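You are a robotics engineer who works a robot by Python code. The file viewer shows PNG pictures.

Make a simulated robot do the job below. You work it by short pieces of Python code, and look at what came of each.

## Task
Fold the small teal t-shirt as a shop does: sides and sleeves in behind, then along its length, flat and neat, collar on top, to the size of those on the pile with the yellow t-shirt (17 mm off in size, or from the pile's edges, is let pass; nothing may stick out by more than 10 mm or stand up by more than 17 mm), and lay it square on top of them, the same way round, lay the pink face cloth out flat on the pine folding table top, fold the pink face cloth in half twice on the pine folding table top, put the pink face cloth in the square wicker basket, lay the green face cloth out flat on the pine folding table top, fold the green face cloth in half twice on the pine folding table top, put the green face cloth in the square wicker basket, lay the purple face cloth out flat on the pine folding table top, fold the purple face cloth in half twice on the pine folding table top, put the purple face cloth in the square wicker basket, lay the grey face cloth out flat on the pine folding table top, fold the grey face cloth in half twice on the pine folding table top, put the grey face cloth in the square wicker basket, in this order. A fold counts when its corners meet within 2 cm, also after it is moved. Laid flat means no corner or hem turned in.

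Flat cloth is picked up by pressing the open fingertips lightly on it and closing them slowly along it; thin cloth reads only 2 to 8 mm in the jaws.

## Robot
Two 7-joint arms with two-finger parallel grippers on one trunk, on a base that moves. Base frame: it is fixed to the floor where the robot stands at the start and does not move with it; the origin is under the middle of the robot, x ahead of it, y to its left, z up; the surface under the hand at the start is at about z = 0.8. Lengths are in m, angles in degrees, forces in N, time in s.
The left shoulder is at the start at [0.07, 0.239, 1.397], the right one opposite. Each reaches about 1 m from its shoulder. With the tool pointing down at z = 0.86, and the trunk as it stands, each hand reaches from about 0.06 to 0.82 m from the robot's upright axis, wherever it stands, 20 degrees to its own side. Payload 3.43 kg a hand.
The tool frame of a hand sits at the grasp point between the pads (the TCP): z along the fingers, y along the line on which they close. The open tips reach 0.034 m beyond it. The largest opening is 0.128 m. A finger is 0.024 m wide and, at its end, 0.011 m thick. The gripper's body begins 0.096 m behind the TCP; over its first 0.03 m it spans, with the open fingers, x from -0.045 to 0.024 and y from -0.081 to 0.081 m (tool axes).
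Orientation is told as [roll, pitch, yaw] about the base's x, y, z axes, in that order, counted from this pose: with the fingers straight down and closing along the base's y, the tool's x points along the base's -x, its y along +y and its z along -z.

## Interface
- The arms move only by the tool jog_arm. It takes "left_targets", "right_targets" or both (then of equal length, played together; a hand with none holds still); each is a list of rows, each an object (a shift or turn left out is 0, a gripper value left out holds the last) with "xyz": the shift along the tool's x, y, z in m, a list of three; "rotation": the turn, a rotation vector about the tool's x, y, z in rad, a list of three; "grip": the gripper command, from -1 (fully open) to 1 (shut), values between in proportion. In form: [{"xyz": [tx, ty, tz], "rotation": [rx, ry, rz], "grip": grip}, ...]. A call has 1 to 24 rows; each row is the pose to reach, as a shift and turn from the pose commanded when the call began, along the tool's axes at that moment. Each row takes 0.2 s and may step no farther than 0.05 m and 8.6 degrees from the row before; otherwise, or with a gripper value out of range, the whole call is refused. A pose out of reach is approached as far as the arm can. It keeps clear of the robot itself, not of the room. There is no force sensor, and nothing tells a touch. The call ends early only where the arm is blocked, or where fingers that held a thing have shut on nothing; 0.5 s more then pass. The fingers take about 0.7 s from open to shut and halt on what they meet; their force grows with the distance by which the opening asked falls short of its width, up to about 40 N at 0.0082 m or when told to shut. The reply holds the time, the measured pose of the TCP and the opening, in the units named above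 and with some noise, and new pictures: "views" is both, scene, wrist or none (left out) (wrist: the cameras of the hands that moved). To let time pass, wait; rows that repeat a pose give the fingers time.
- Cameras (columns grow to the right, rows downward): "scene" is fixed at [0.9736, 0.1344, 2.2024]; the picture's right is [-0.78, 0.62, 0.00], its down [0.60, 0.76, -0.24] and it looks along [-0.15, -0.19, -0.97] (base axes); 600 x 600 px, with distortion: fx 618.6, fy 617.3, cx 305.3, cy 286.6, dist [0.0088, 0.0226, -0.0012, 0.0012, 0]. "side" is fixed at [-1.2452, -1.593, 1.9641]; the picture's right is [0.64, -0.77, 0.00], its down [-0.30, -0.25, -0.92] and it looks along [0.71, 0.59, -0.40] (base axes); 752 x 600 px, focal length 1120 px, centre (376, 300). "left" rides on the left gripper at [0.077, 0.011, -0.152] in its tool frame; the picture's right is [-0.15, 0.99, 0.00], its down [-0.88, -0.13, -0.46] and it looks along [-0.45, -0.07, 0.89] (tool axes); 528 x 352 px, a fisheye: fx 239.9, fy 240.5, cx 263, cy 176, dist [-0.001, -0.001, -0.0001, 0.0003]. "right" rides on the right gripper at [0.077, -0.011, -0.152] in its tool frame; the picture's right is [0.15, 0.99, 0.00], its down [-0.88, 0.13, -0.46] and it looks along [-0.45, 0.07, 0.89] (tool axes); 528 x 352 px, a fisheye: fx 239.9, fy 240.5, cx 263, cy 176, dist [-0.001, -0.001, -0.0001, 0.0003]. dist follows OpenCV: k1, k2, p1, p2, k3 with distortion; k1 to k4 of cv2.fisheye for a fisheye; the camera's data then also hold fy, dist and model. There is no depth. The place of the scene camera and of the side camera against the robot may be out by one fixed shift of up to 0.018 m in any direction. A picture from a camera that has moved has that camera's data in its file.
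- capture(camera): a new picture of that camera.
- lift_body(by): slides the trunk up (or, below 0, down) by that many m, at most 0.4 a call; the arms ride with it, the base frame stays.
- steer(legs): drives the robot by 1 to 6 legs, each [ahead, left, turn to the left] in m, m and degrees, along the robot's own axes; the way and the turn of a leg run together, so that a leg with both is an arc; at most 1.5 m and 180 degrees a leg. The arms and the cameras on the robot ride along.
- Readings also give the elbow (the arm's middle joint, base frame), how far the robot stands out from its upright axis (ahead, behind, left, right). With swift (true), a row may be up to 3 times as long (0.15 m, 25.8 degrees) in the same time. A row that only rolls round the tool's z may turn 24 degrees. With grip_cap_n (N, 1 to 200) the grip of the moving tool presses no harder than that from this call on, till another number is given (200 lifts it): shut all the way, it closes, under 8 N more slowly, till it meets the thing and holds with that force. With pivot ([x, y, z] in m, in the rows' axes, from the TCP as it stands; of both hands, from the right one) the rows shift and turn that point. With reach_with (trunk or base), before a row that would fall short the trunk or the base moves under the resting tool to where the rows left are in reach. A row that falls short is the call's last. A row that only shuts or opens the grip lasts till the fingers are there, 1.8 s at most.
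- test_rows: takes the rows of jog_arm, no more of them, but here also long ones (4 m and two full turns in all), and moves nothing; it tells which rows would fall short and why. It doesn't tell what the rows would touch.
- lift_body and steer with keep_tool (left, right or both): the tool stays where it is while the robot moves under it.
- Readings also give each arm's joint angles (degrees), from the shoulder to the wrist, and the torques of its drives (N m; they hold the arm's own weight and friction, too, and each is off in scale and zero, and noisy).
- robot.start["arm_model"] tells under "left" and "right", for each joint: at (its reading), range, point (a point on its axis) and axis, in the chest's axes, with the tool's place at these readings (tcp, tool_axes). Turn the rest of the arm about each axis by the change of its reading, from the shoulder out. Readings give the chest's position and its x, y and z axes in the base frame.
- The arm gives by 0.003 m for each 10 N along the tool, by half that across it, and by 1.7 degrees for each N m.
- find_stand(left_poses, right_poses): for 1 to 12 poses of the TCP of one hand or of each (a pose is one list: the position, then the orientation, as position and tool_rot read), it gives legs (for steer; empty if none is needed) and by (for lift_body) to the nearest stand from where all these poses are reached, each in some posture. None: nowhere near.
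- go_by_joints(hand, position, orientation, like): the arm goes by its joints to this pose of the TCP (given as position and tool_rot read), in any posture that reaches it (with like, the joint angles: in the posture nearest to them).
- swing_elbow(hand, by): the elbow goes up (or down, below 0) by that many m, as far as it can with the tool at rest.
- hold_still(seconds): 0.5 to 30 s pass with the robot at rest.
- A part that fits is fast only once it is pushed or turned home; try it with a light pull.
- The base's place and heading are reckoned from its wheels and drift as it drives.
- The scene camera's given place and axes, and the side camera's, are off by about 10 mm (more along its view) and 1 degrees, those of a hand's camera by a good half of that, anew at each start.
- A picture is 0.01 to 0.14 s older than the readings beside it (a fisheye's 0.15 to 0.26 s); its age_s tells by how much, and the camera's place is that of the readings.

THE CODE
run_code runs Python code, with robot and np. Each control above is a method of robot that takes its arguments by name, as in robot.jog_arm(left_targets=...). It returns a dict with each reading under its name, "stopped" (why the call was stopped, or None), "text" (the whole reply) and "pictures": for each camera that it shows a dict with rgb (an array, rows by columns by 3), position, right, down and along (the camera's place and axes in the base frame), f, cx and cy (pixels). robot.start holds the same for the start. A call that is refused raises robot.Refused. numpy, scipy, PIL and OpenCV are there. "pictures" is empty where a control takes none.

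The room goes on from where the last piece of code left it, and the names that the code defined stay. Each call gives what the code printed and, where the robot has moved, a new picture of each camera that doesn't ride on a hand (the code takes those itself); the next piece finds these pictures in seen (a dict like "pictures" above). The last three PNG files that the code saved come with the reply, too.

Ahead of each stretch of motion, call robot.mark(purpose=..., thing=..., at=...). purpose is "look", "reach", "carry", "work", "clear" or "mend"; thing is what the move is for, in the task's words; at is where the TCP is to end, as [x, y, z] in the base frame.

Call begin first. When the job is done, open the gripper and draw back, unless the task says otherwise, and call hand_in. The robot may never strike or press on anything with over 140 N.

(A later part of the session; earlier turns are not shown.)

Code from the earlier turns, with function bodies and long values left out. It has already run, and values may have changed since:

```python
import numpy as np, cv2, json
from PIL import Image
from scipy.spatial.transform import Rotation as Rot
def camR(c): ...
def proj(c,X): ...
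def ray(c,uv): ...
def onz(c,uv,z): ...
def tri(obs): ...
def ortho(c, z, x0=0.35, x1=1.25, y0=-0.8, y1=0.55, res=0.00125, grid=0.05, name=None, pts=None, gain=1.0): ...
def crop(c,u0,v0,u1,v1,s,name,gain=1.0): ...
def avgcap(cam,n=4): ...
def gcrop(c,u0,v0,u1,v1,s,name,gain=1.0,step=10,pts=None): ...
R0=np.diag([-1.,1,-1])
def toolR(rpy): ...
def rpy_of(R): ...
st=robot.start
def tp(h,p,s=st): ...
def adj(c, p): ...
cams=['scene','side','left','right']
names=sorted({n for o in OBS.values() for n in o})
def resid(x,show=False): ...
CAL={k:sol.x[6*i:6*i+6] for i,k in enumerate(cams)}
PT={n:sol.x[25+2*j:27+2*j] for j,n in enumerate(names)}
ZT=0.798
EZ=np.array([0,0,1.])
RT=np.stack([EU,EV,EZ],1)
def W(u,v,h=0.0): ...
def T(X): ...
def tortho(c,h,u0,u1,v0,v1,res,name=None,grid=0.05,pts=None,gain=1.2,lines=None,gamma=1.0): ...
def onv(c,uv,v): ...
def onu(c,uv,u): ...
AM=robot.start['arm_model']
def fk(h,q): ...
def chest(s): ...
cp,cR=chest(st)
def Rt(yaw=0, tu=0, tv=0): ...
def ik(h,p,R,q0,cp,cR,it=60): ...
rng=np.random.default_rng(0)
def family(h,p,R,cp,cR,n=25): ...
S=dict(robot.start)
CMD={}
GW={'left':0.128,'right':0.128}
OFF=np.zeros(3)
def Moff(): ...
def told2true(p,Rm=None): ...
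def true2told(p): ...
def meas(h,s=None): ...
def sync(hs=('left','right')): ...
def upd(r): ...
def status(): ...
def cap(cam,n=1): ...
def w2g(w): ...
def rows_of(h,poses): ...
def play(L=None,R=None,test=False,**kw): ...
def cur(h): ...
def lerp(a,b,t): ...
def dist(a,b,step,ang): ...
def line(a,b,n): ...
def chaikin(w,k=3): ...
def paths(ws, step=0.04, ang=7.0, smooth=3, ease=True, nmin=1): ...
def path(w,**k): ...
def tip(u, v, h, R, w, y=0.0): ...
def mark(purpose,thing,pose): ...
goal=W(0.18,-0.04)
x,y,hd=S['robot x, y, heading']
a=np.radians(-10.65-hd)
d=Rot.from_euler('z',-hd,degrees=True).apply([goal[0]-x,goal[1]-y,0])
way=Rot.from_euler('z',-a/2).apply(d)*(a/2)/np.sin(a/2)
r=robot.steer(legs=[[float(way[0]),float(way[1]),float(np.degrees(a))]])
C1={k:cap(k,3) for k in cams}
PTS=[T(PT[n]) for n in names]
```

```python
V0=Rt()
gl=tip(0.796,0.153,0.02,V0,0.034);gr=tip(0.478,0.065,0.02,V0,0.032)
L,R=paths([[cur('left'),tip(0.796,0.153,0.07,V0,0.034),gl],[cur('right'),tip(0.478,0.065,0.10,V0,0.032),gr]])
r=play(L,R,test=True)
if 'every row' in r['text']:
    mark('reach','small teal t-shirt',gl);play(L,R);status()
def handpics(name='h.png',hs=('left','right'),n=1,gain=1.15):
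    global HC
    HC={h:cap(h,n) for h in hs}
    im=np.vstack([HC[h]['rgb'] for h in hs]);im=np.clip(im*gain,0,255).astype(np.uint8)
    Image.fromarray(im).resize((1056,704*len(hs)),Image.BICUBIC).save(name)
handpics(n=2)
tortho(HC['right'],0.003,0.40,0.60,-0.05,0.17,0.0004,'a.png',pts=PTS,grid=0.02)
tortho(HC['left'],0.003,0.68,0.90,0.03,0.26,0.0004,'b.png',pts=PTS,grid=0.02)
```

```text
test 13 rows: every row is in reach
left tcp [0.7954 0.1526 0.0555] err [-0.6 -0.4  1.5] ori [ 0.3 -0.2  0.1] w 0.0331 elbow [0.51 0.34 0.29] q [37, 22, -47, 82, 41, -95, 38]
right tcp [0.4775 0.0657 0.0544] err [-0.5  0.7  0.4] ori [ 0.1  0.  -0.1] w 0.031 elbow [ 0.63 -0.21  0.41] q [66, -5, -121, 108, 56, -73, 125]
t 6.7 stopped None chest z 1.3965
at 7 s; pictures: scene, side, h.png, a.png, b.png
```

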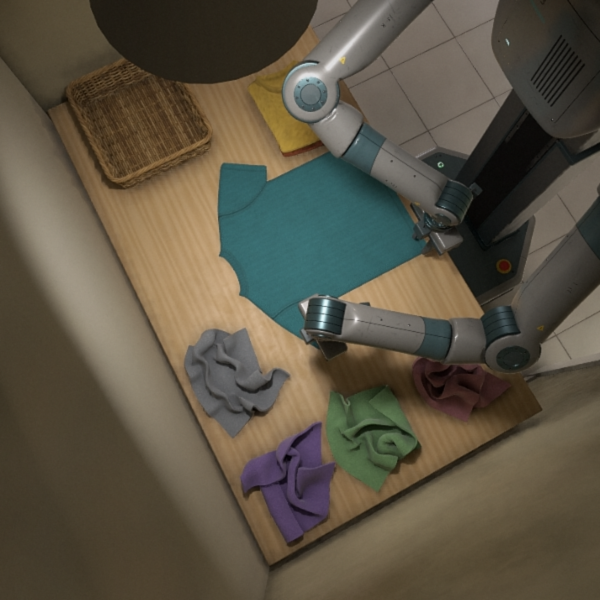

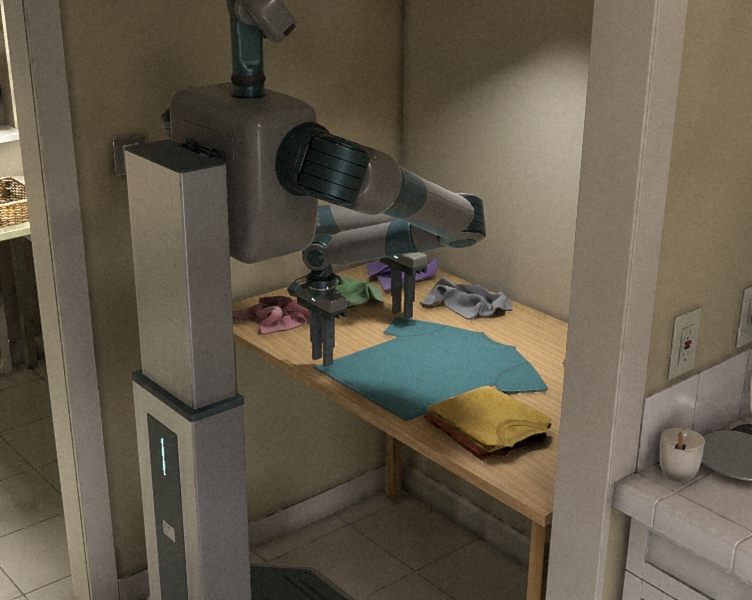

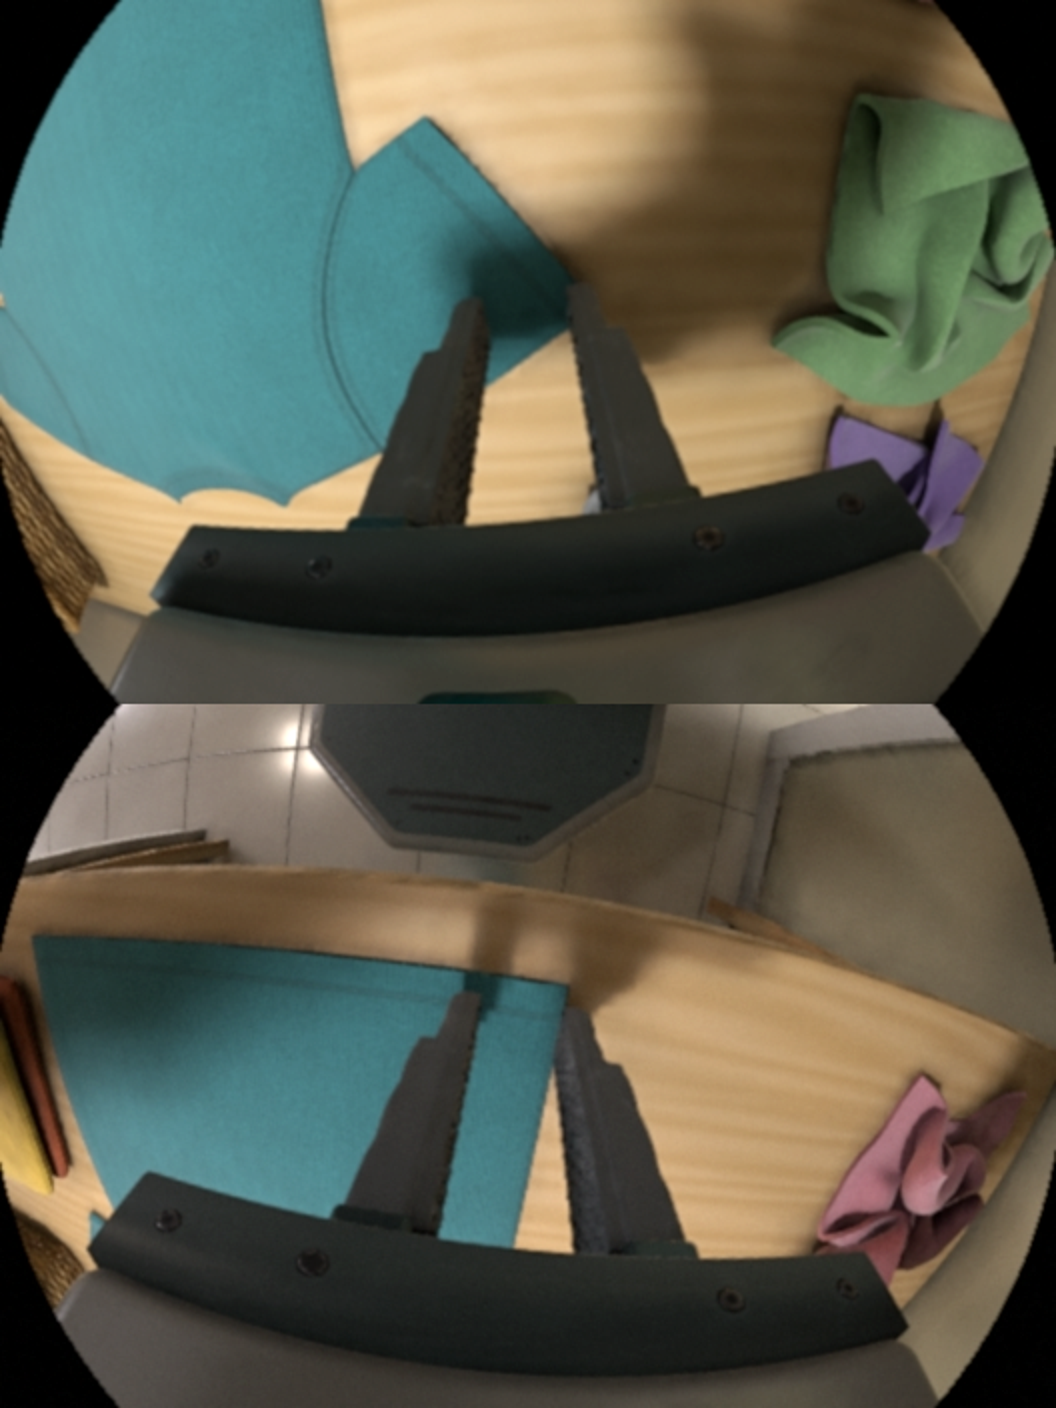

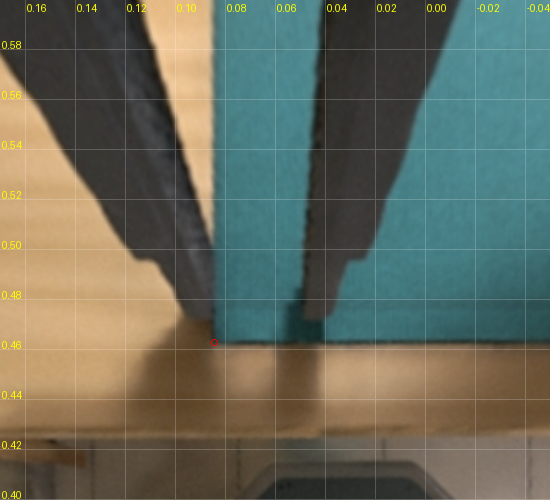

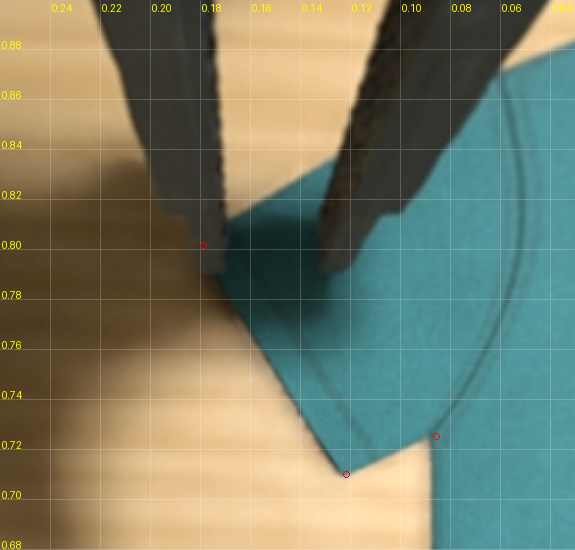

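```python
def wrench(h,tau):
    cp,cR=chest(S);pp,RR,pts,axs=fk(h,S[h+'_joint angles']);J=np.cross(axs,pp-pts)@cR.T@RT
    return np.linalg.lstsq(J[:6],np.array(tau)[:6],rcond=None)[0]
def tq(): return {h:np.array(S[h+'_joint torques']) for h in('left','right')}
mark('reach','small teal t-shirt',tip(0.796,0.153,0.0,V0,0.034))
t0=None
for hh in [0.006,0.002,0.0]:
    n=2 if hh>0.004 else 1
    play(line(cur('left'),tip(0.796,0.153,hh,V0,0.034),n),line(cur('right'),tip(0.478,0.064,hh,V0,0.032),n))
    if t0 is None: t0=tq()
    print(hh,[(h,round((T(meas(h)[0])[2]-0.034)*1000,1),(tq()[h]-t0[h]).round(2).tolist(),wrench(h,tq()[h]-t0[h]).round(1).tolist()) for h in('left','right')],S['time_s'])
status();handpics()
```

```text
0.006 [('left', np.float64(7.3), [0.0, 0.0, 0.0, 0.0, 0.0, 0.0, 0.0], [0.0, 0.0, 0.0]), ('right', np.float64(7.0), [0.0, 0.0, 0.0, 0.0, 0.0, 0.0, 0.0], [0.0, 0.0, 0.0])] 7.5
0.002 [('left', np.float64(4.2), [-1.53, -0.53, -0.84, 0.16, 0.12, 0.06, -0.03], [-1.3, -0.9, -1.4]), ('right', np.float64(4.4), [-0.48, -0.38, -0.79, -0.67, 0.13, -0.11, -0.03], [-0.0, 0.8, -3.0])] 8.2
0.0 [('left', np.float64(3.8), [-3.59, -0.97, -2.08, -1.0, -0.01, -0.09, -0.01], [-0.9, -1.5, -5.9]), ('right', np.float64(4.0), [-2.22, 0.14, -2.15, -1.55, -0.01, 0.07, -0.04], [-0.4, 1.7, -9.3])] 8.9
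left tcp [0.7953 0.1529 0.0378] err [-0.7 -0.1  3.8] ori [ 0.3 -0.2 -0. ] w 0.0331 elbow [0.51 0.34 0.29] q [37, 22, -47, 79, 40, -92, 37]
right tcp [0.4774 0.064  0.038 ] err [-0.6  0.   4. ] ori [ 0.2 -0.2 -0.1] w 0.031 elbow [ 0.63 -0.21  0.4 ] q [64, -4, -122, 106, 55, -72, 124]
t 8.9 stopped None chest z 1.3967
at 10 s; pictures: scene, side, h.png
```

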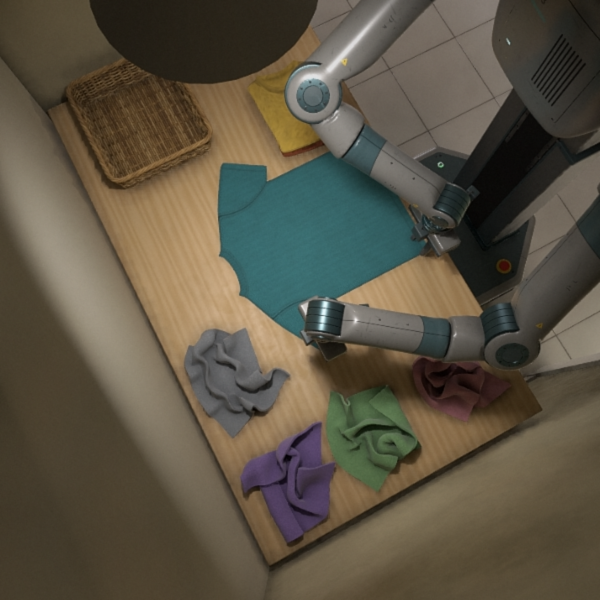

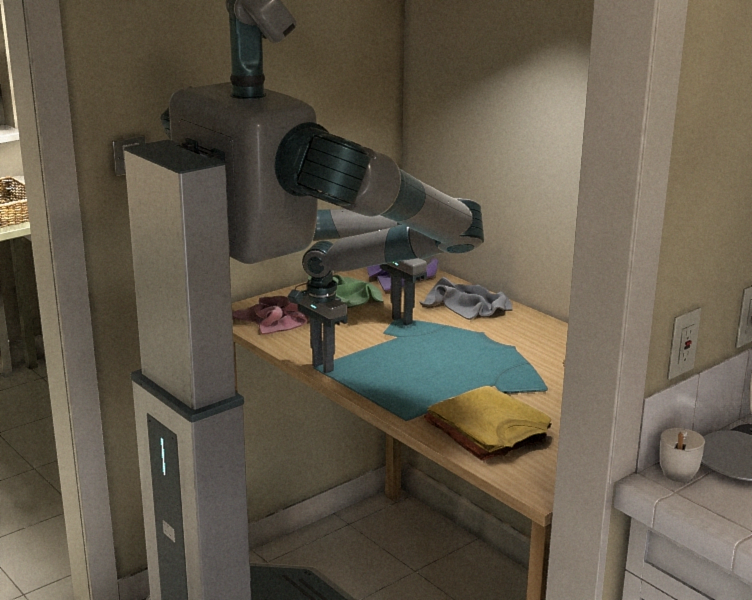

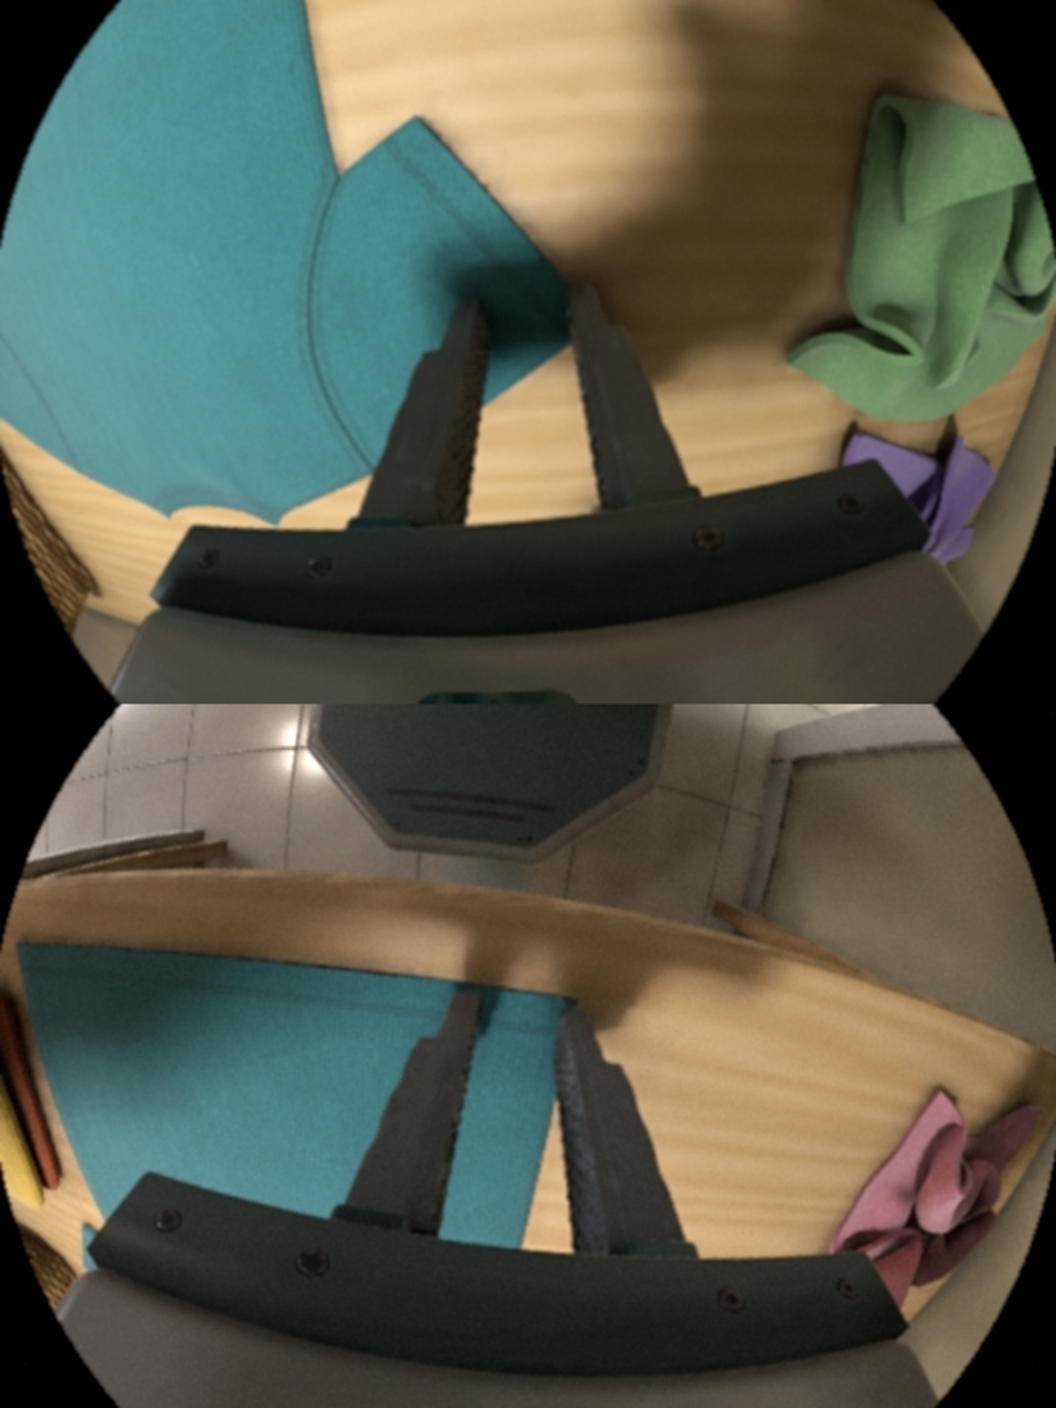

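```python
def pinch(a,fix,dz=0.0,step=0.005,wend=0.003):
    # close from pose a; fix=-1/+1 keeps the finger on the tool's -y/+y side still, 0 closes about the middle
    p,R,w=a;ws=[];x=w
    while x-step>=0.0125: x-=step;ws.append(x)
    out=[(p+R[:,1]*fix*(w-x)/2+EZ*dz,R,x) for x in ws]
    e=(p+R[:,1]*fix*(w-wend)/2+EZ*dz,R,0.0)
    return out+[e,e]
L=pinch(cur('left'),-1,0.001);R=pinch(cur('right'),-1,0.001)
n=max(len(L),len(R));L=[cur('left')]*(n-len(L))+L;R=[cur('right')]*(n-len(R))+R
mark('reach','small teal t-shirt',L[-1]);play(L,R);status()
def tipzoom(name='z.png',hs=('left','right'),gain=1.6,n=2):
    global HC
    HC={h:cap(h,n) for h in hs}
    im=np.hstack([HC[h]['rgb'][90:230,190:335] for h in hs]);im=np.clip(255*(im*gain/255)**0.8,0,255).astype(np.uint8)
    Image.fromarray(im).resize((im.shape[1]*5,im.shape[0]*5),Image.BICUBIC).save(name)
handpics();tipzoom()
```

```text
left tcp [0.7956 0.1381 0.0379] err [-0.4  0.6  2.9] ori [ 0.2 -0.1  0.1] w 0.0041 elbow [0.51 0.33 0.28] q [37, 20, -48, 79, 39, -93, 38]
right tcp [0.4772 0.0514 0.0383] err [-0.8  1.9  3.3] ori [ 0.1  0.2 -0.1] w 0.0038 elbow [ 0.63 -0.22  0.4 ] q [64, -3, -123, 108, 54, -72, 124]
t 11.8 stopped None chest z 1.3973
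at 12 s; pictures: scene, side, h.png, z.png
```

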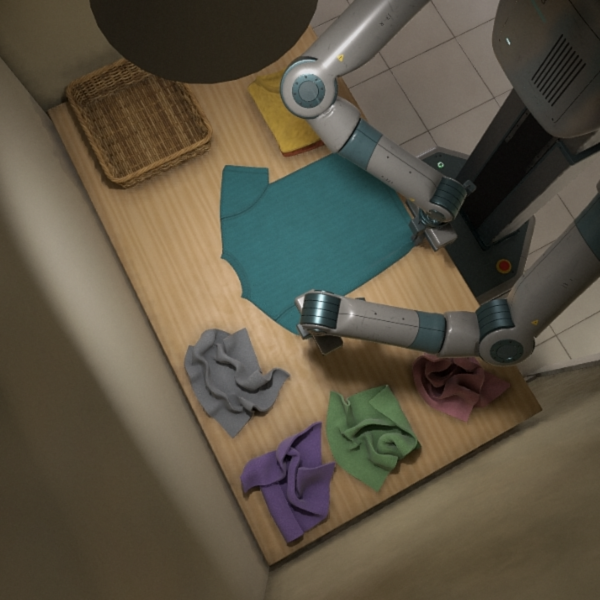

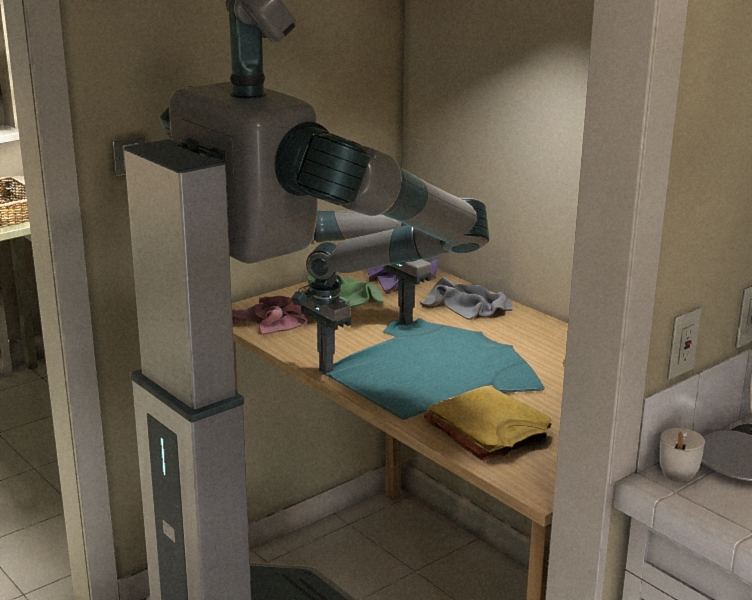

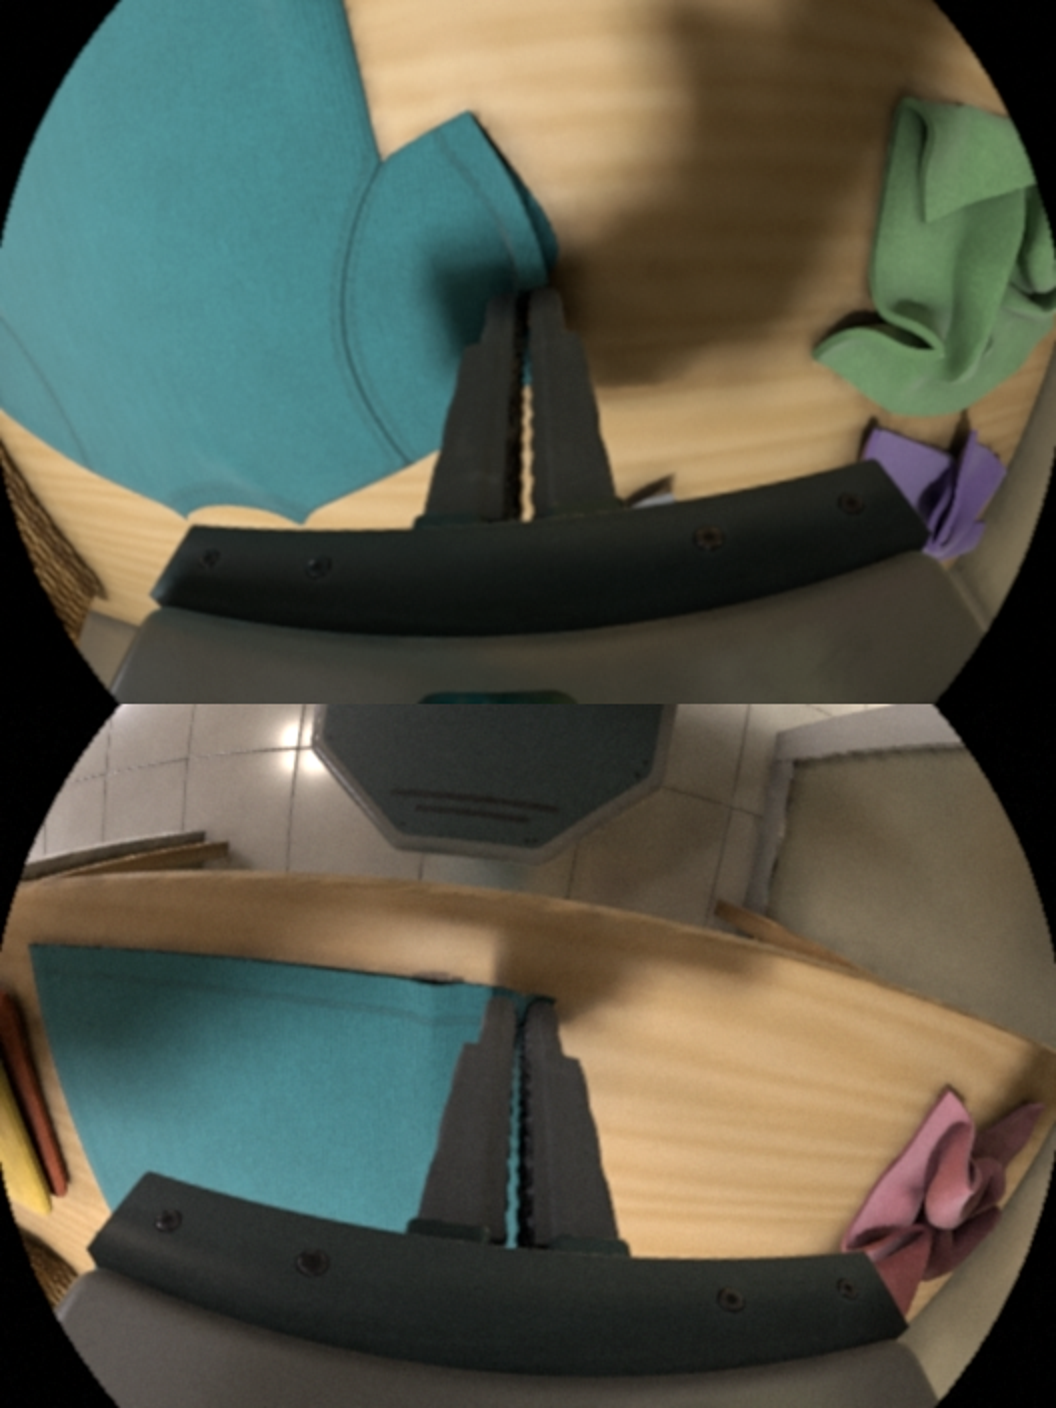

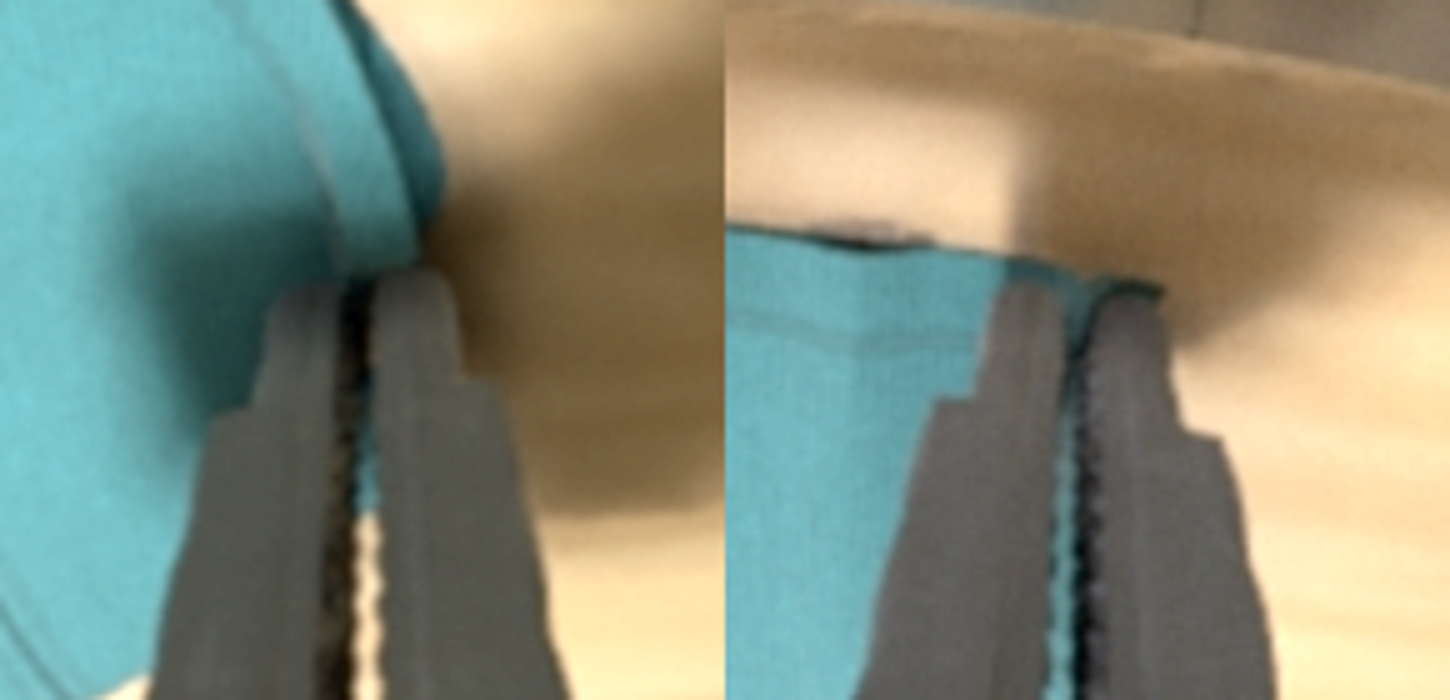

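```python
def look(name='a.png',h=0.004,box=(0.40,1.0,-0.55,0.25),res=0.0008,pts=None,lines=None,n=2,grid=0.05,gain=1.25):
    global SC
    SC=cap('scene',n);tortho(SC,h,*box,res,name,pts=pts,lines=lines,grid=grid,gain=gain)
look(pts=PTS)
tortho(HC['right'],0.004,0.40,0.75,-0.35,0.15,0.0006,'b.png',pts=PTS,grid=0.02)
tortho(HC['left'],0.004,0.62,0.95,-0.3,0.25,0.0006,'c.png',pts=PTS,grid=0.02)
```

```text
at 12 s; pictures: a.png, b.png, c.png
```

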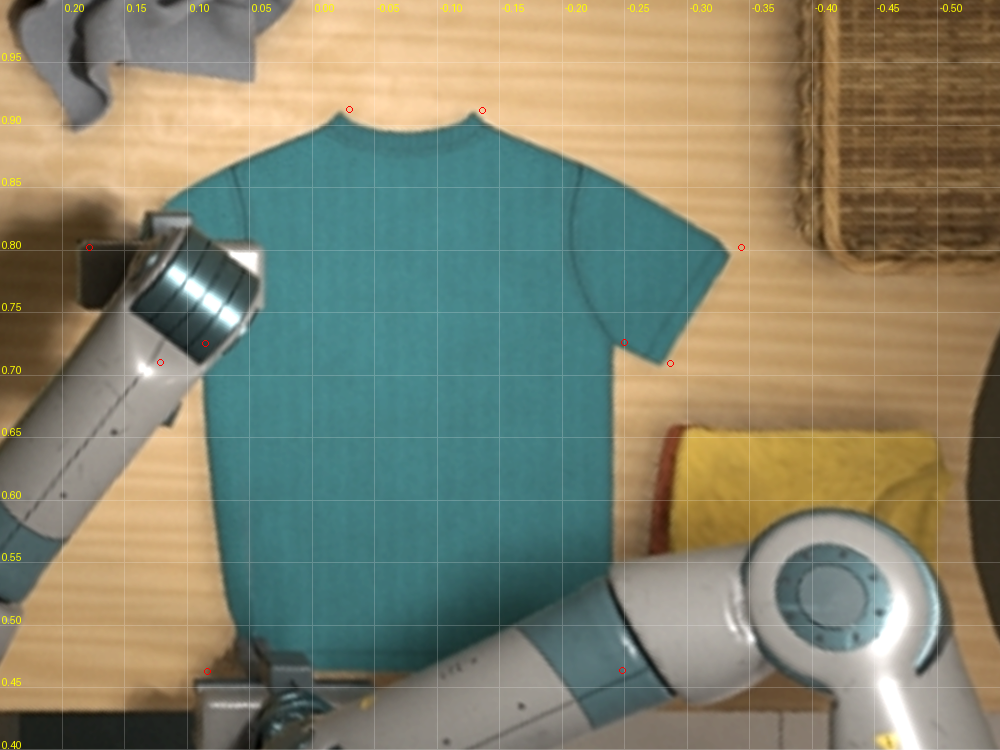

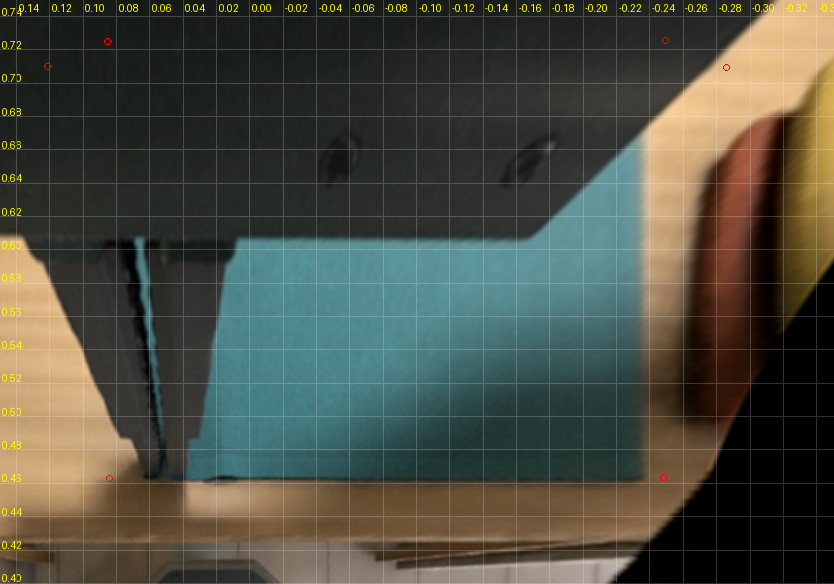

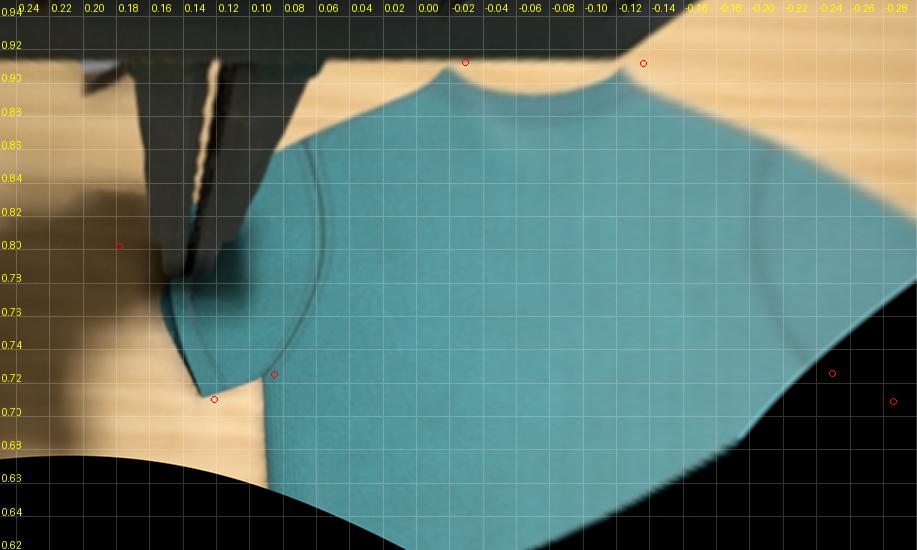

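```python
def arc(u0,v0,u1,v1,H,h0,h1,tilt,ts,yaw=0,tv=0):
    out=[]
    for t in ts:
        a=np.pi*t;f=(1-np.cos(a))/2
        out.append(tip(u0+(u1-u0)*f,v0+(v1-v0)*f,h0+(h1-h0)*t+H*np.sin(a),Rt(yaw,tilt*t,tv*t),0.0))
    return out
ts=np.linspace(0,1,17)[1:]
AL_=arc(0.796,0.1375,0.796,-0.108,0.095,0.005,0.013,22,ts,tv=-10)
AR_=arc(0.478,0.050,0.478,-0.018,0.030,0.005,0.012,22,ts)
r=play(AL_,AR_,test=True)
if 'every row' in r['text']:
    mark('work','small teal t-shirt',AL_[-1]);play(AL_[:13],AR_[:13]);status()
    look(pts=PTS,lines=[[(0.44,0.0145),(0.92,0.0145)]]);handpics()
def sidezoom(name='s.png',box=(280,240,580,480),s=4,n=2):
    global SD
    SD=cap('side',n);gcrop(SD,*box,s,name,1.35,0)
sidezoom()
```

```text
test 16 rows: every row is in reach
left tcp [ 0.7907 -0.0982  0.0972] err [-0.8 -0.4  0.9] ori [ 0.3 17.9 -8. ] w 0.0041 elbow [0.57 0.11 0.32] q [47, -9, -63, 64, 21, -105, 58]
right tcp [ 0.4778 -0.0219  0.0602] err [-0.2  0.8  0.5] ori [-0.1 17.8 -0.2] w 0.0035 elbow [ 0.62 -0.37  0.4 ] q [64, 17, -124, 124, 33, -60, 126]
t 16.2 stopped None chest z 1.3965
at 19 s; pictures: scene, side, a.png, h.png, s.png
```

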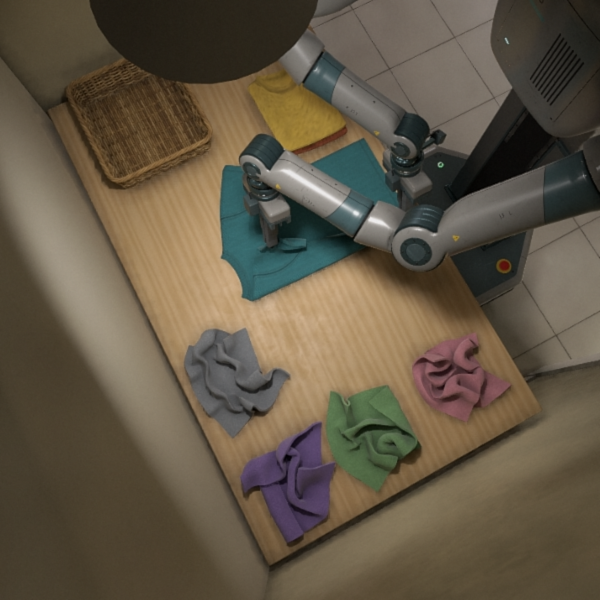

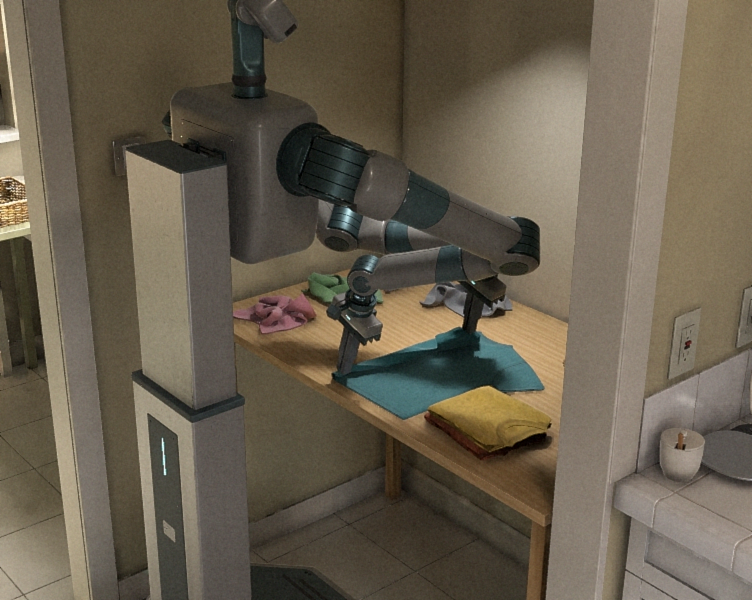

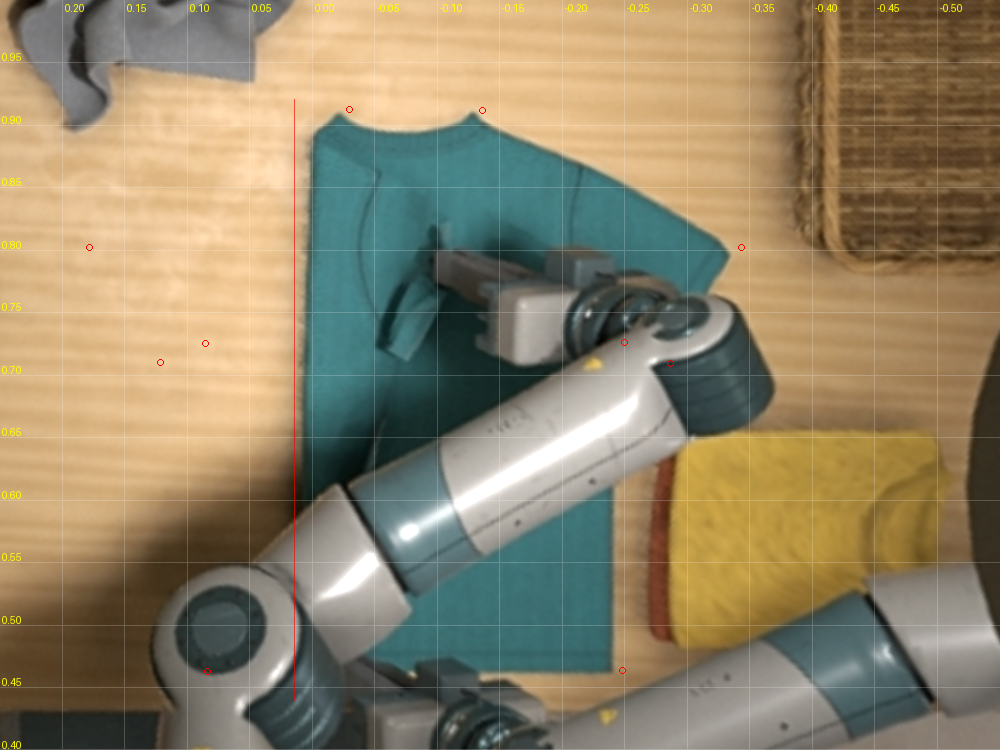

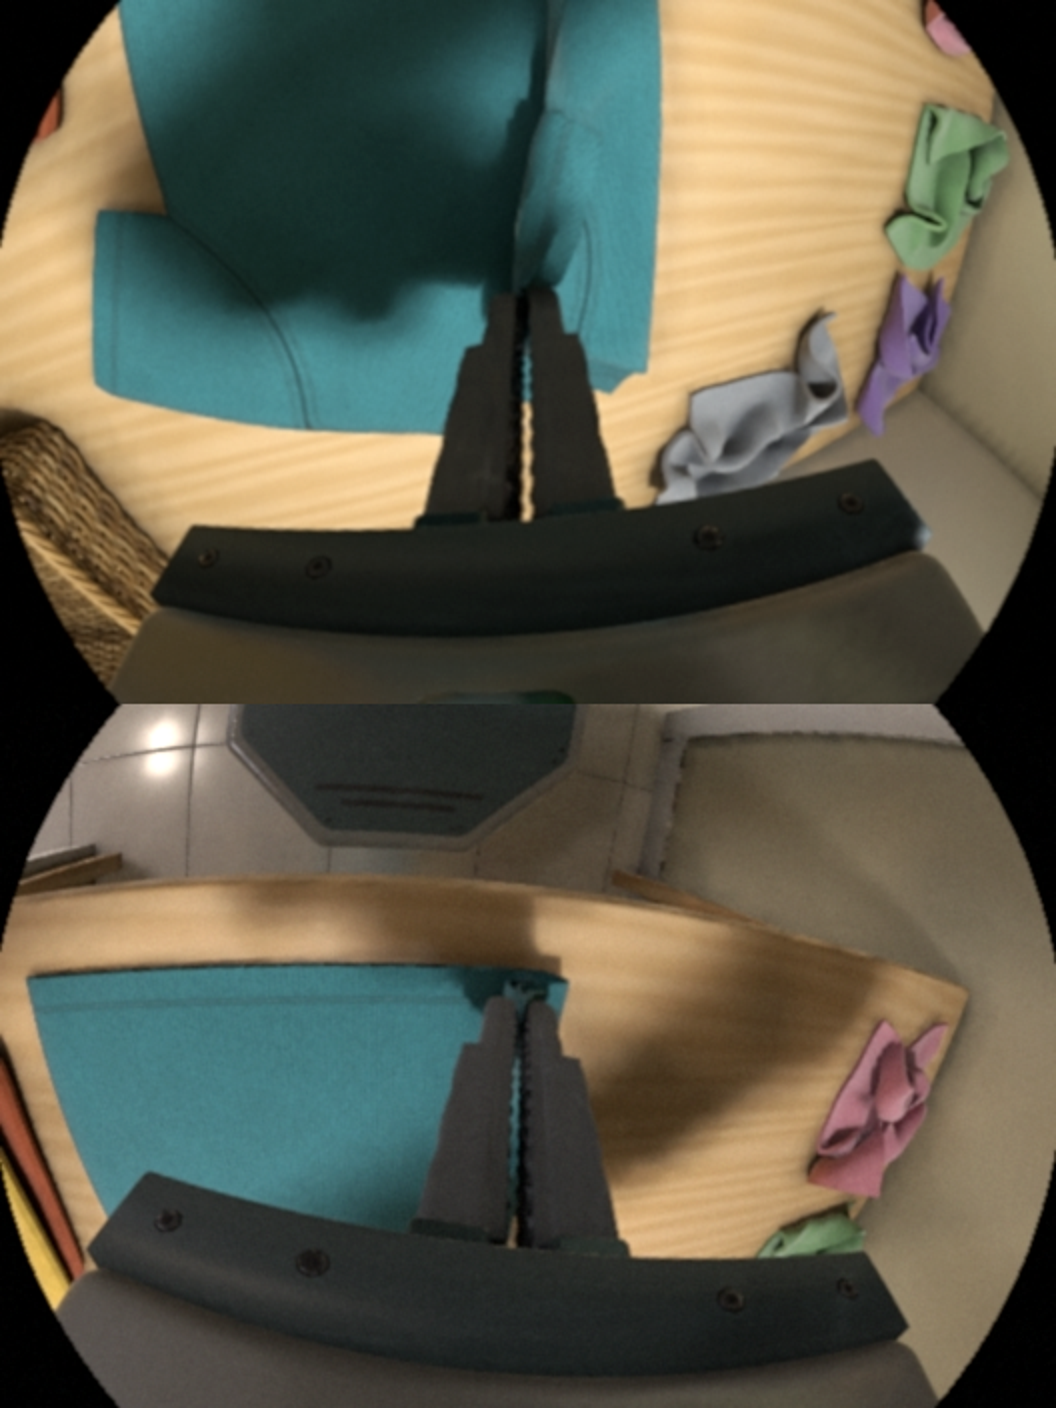

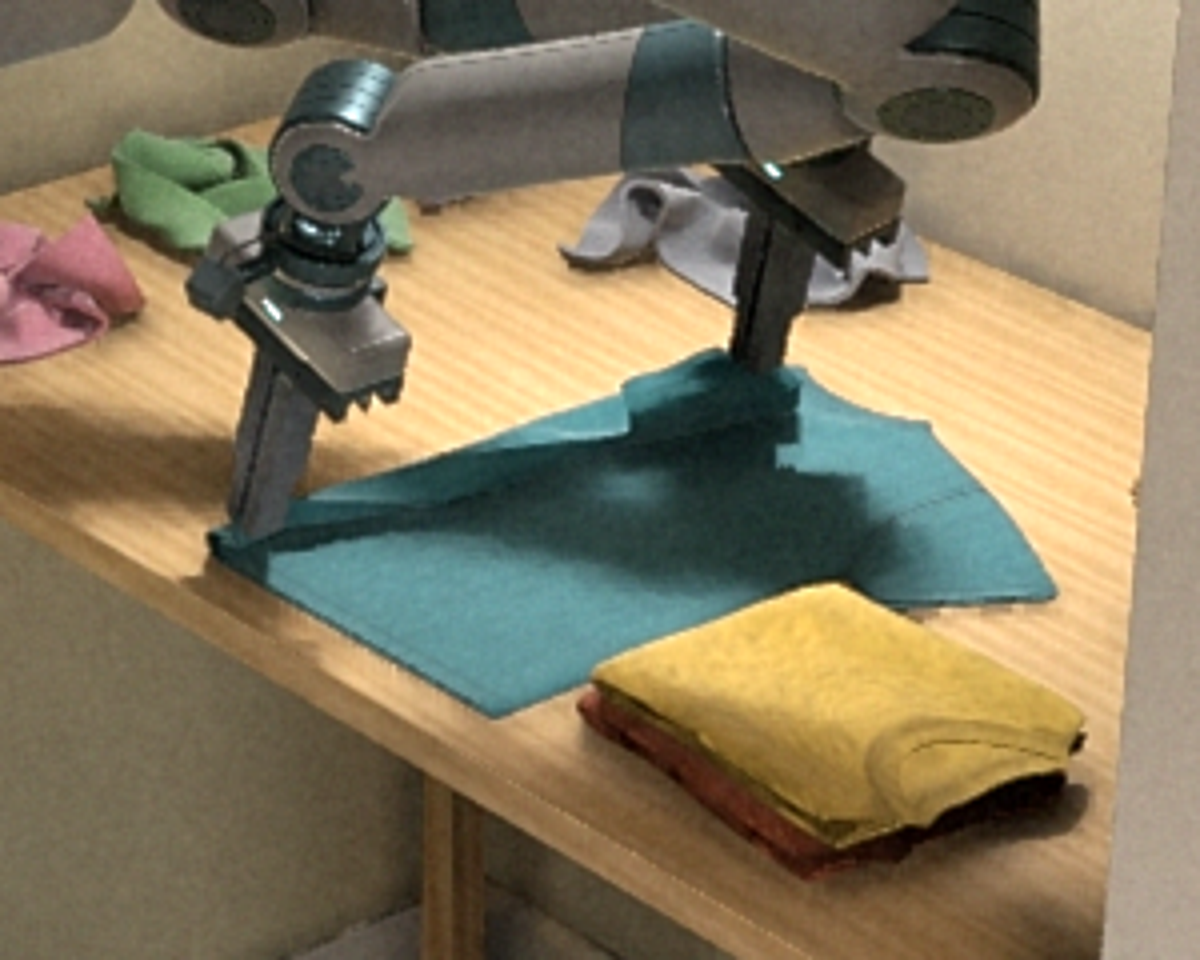

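```python
handpics(n=3)
FL=[[(0.44,0.0145),(0.92,0.0145)]]
tortho(HC['right'],0.008,0.42,0.66,-0.12,0.10,0.0004,'b.png',lines=FL,grid=0.02,gain=1.6)
tortho(HC['left'],0.008,0.55,0.95,-0.2,0.10,0.0005,'c.png',lines=FL,grid=0.02,gain=1.5)
tortho(SC,0.008,0.60,0.95,-0.2,0.10,0.0004,'a.png',lines=FL,grid=0.02,gain=1.6)
```

```text
at 19 s; pictures: b.png, c.png, a.png
```

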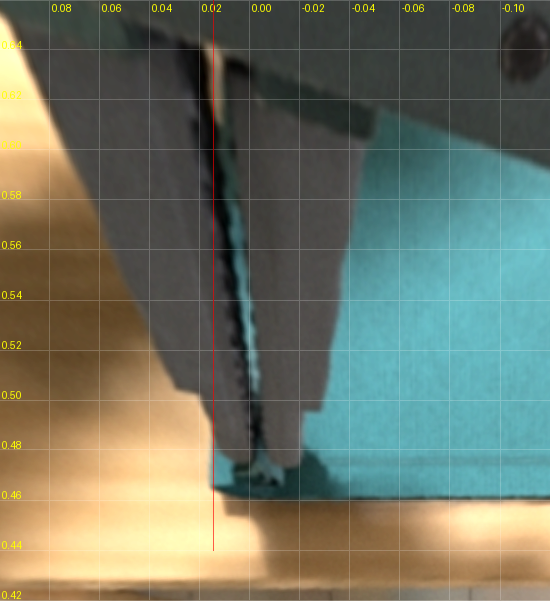

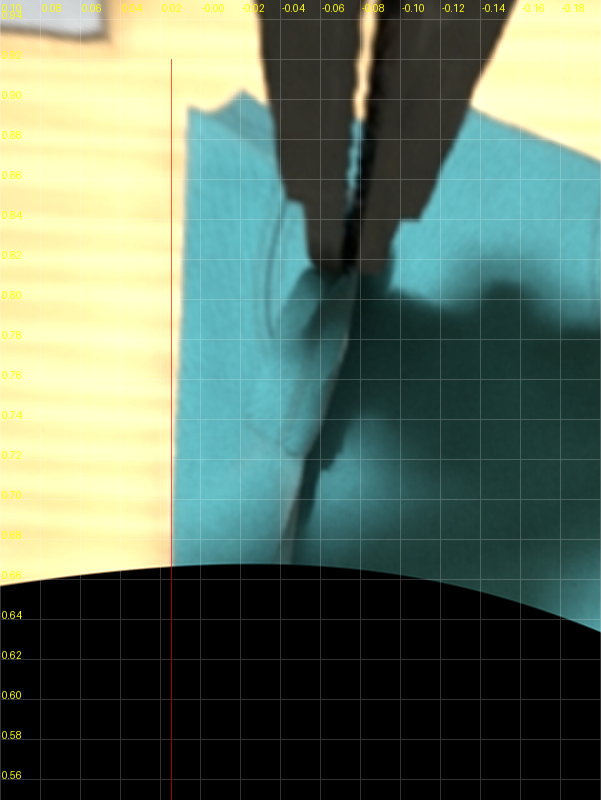

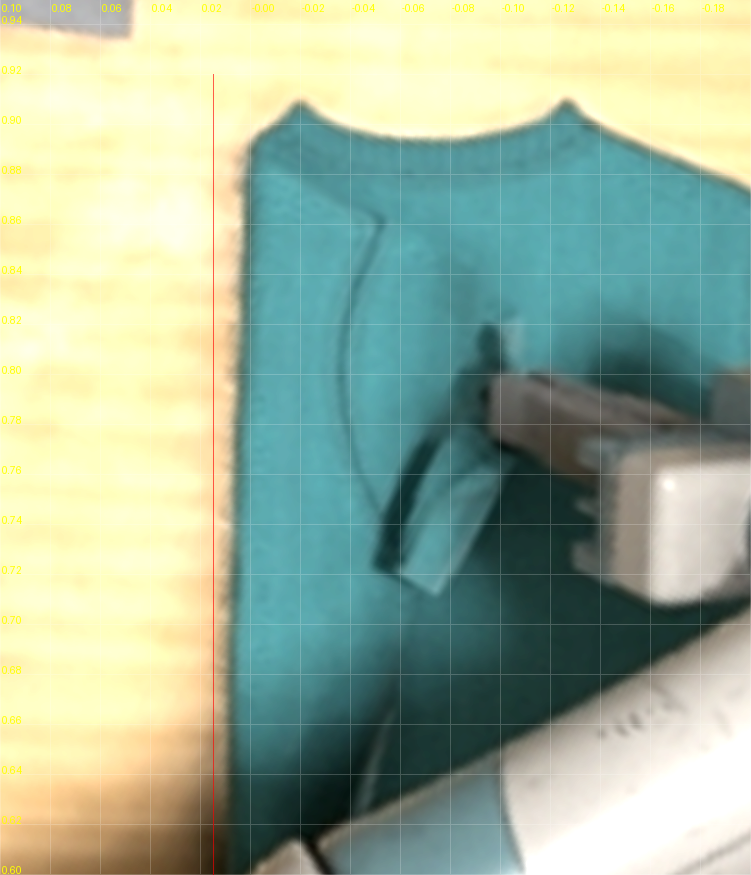

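```python
eL=tip(0.795,-0.086,0.014,Rt(0,22,-10),0.0);eR=tip(0.478,-0.015,0.013,Rt(0,22),0.0)
mark('work','small teal t-shirt',eL)
play(line(cur('left'),eL,4),line(cur('right'),eR,4));status()
handpics(n=2);SC=cap('scene',2)
tortho(HC['right'],0.008,0.42,0.66,-0.12,0.10,0.0004,'b.png',lines=FL,grid=0.02,gain=1.6)
tortho(SC,0.008,0.44,0.95,-0.25,0.10,0.0005,'a.png',lines=FL,grid=0.02,gain=1.4)
```

```text
left tcp [ 0.7889 -0.0992  0.0461] err [-0.6 -0.5  1.1] ori [  0.3  21.8 -10. ] w 0.0041 elbow [0.55 0.09 0.32] q [45, -12, -66, 53, 16, -99, 59]
right tcp [ 0.4779 -0.0275  0.0456] err [-0.1  0.3  1.1] ori [-0.1 22.1 -0. ] w 0.0038 elbow [ 0.6  -0.4   0.39] q [62, 21, -124, 123, 28, -54, 124]
t 19.9 stopped None chest z 1.3965
at 24 s; pictures: scene, side, h.png, b.png, a.png
```

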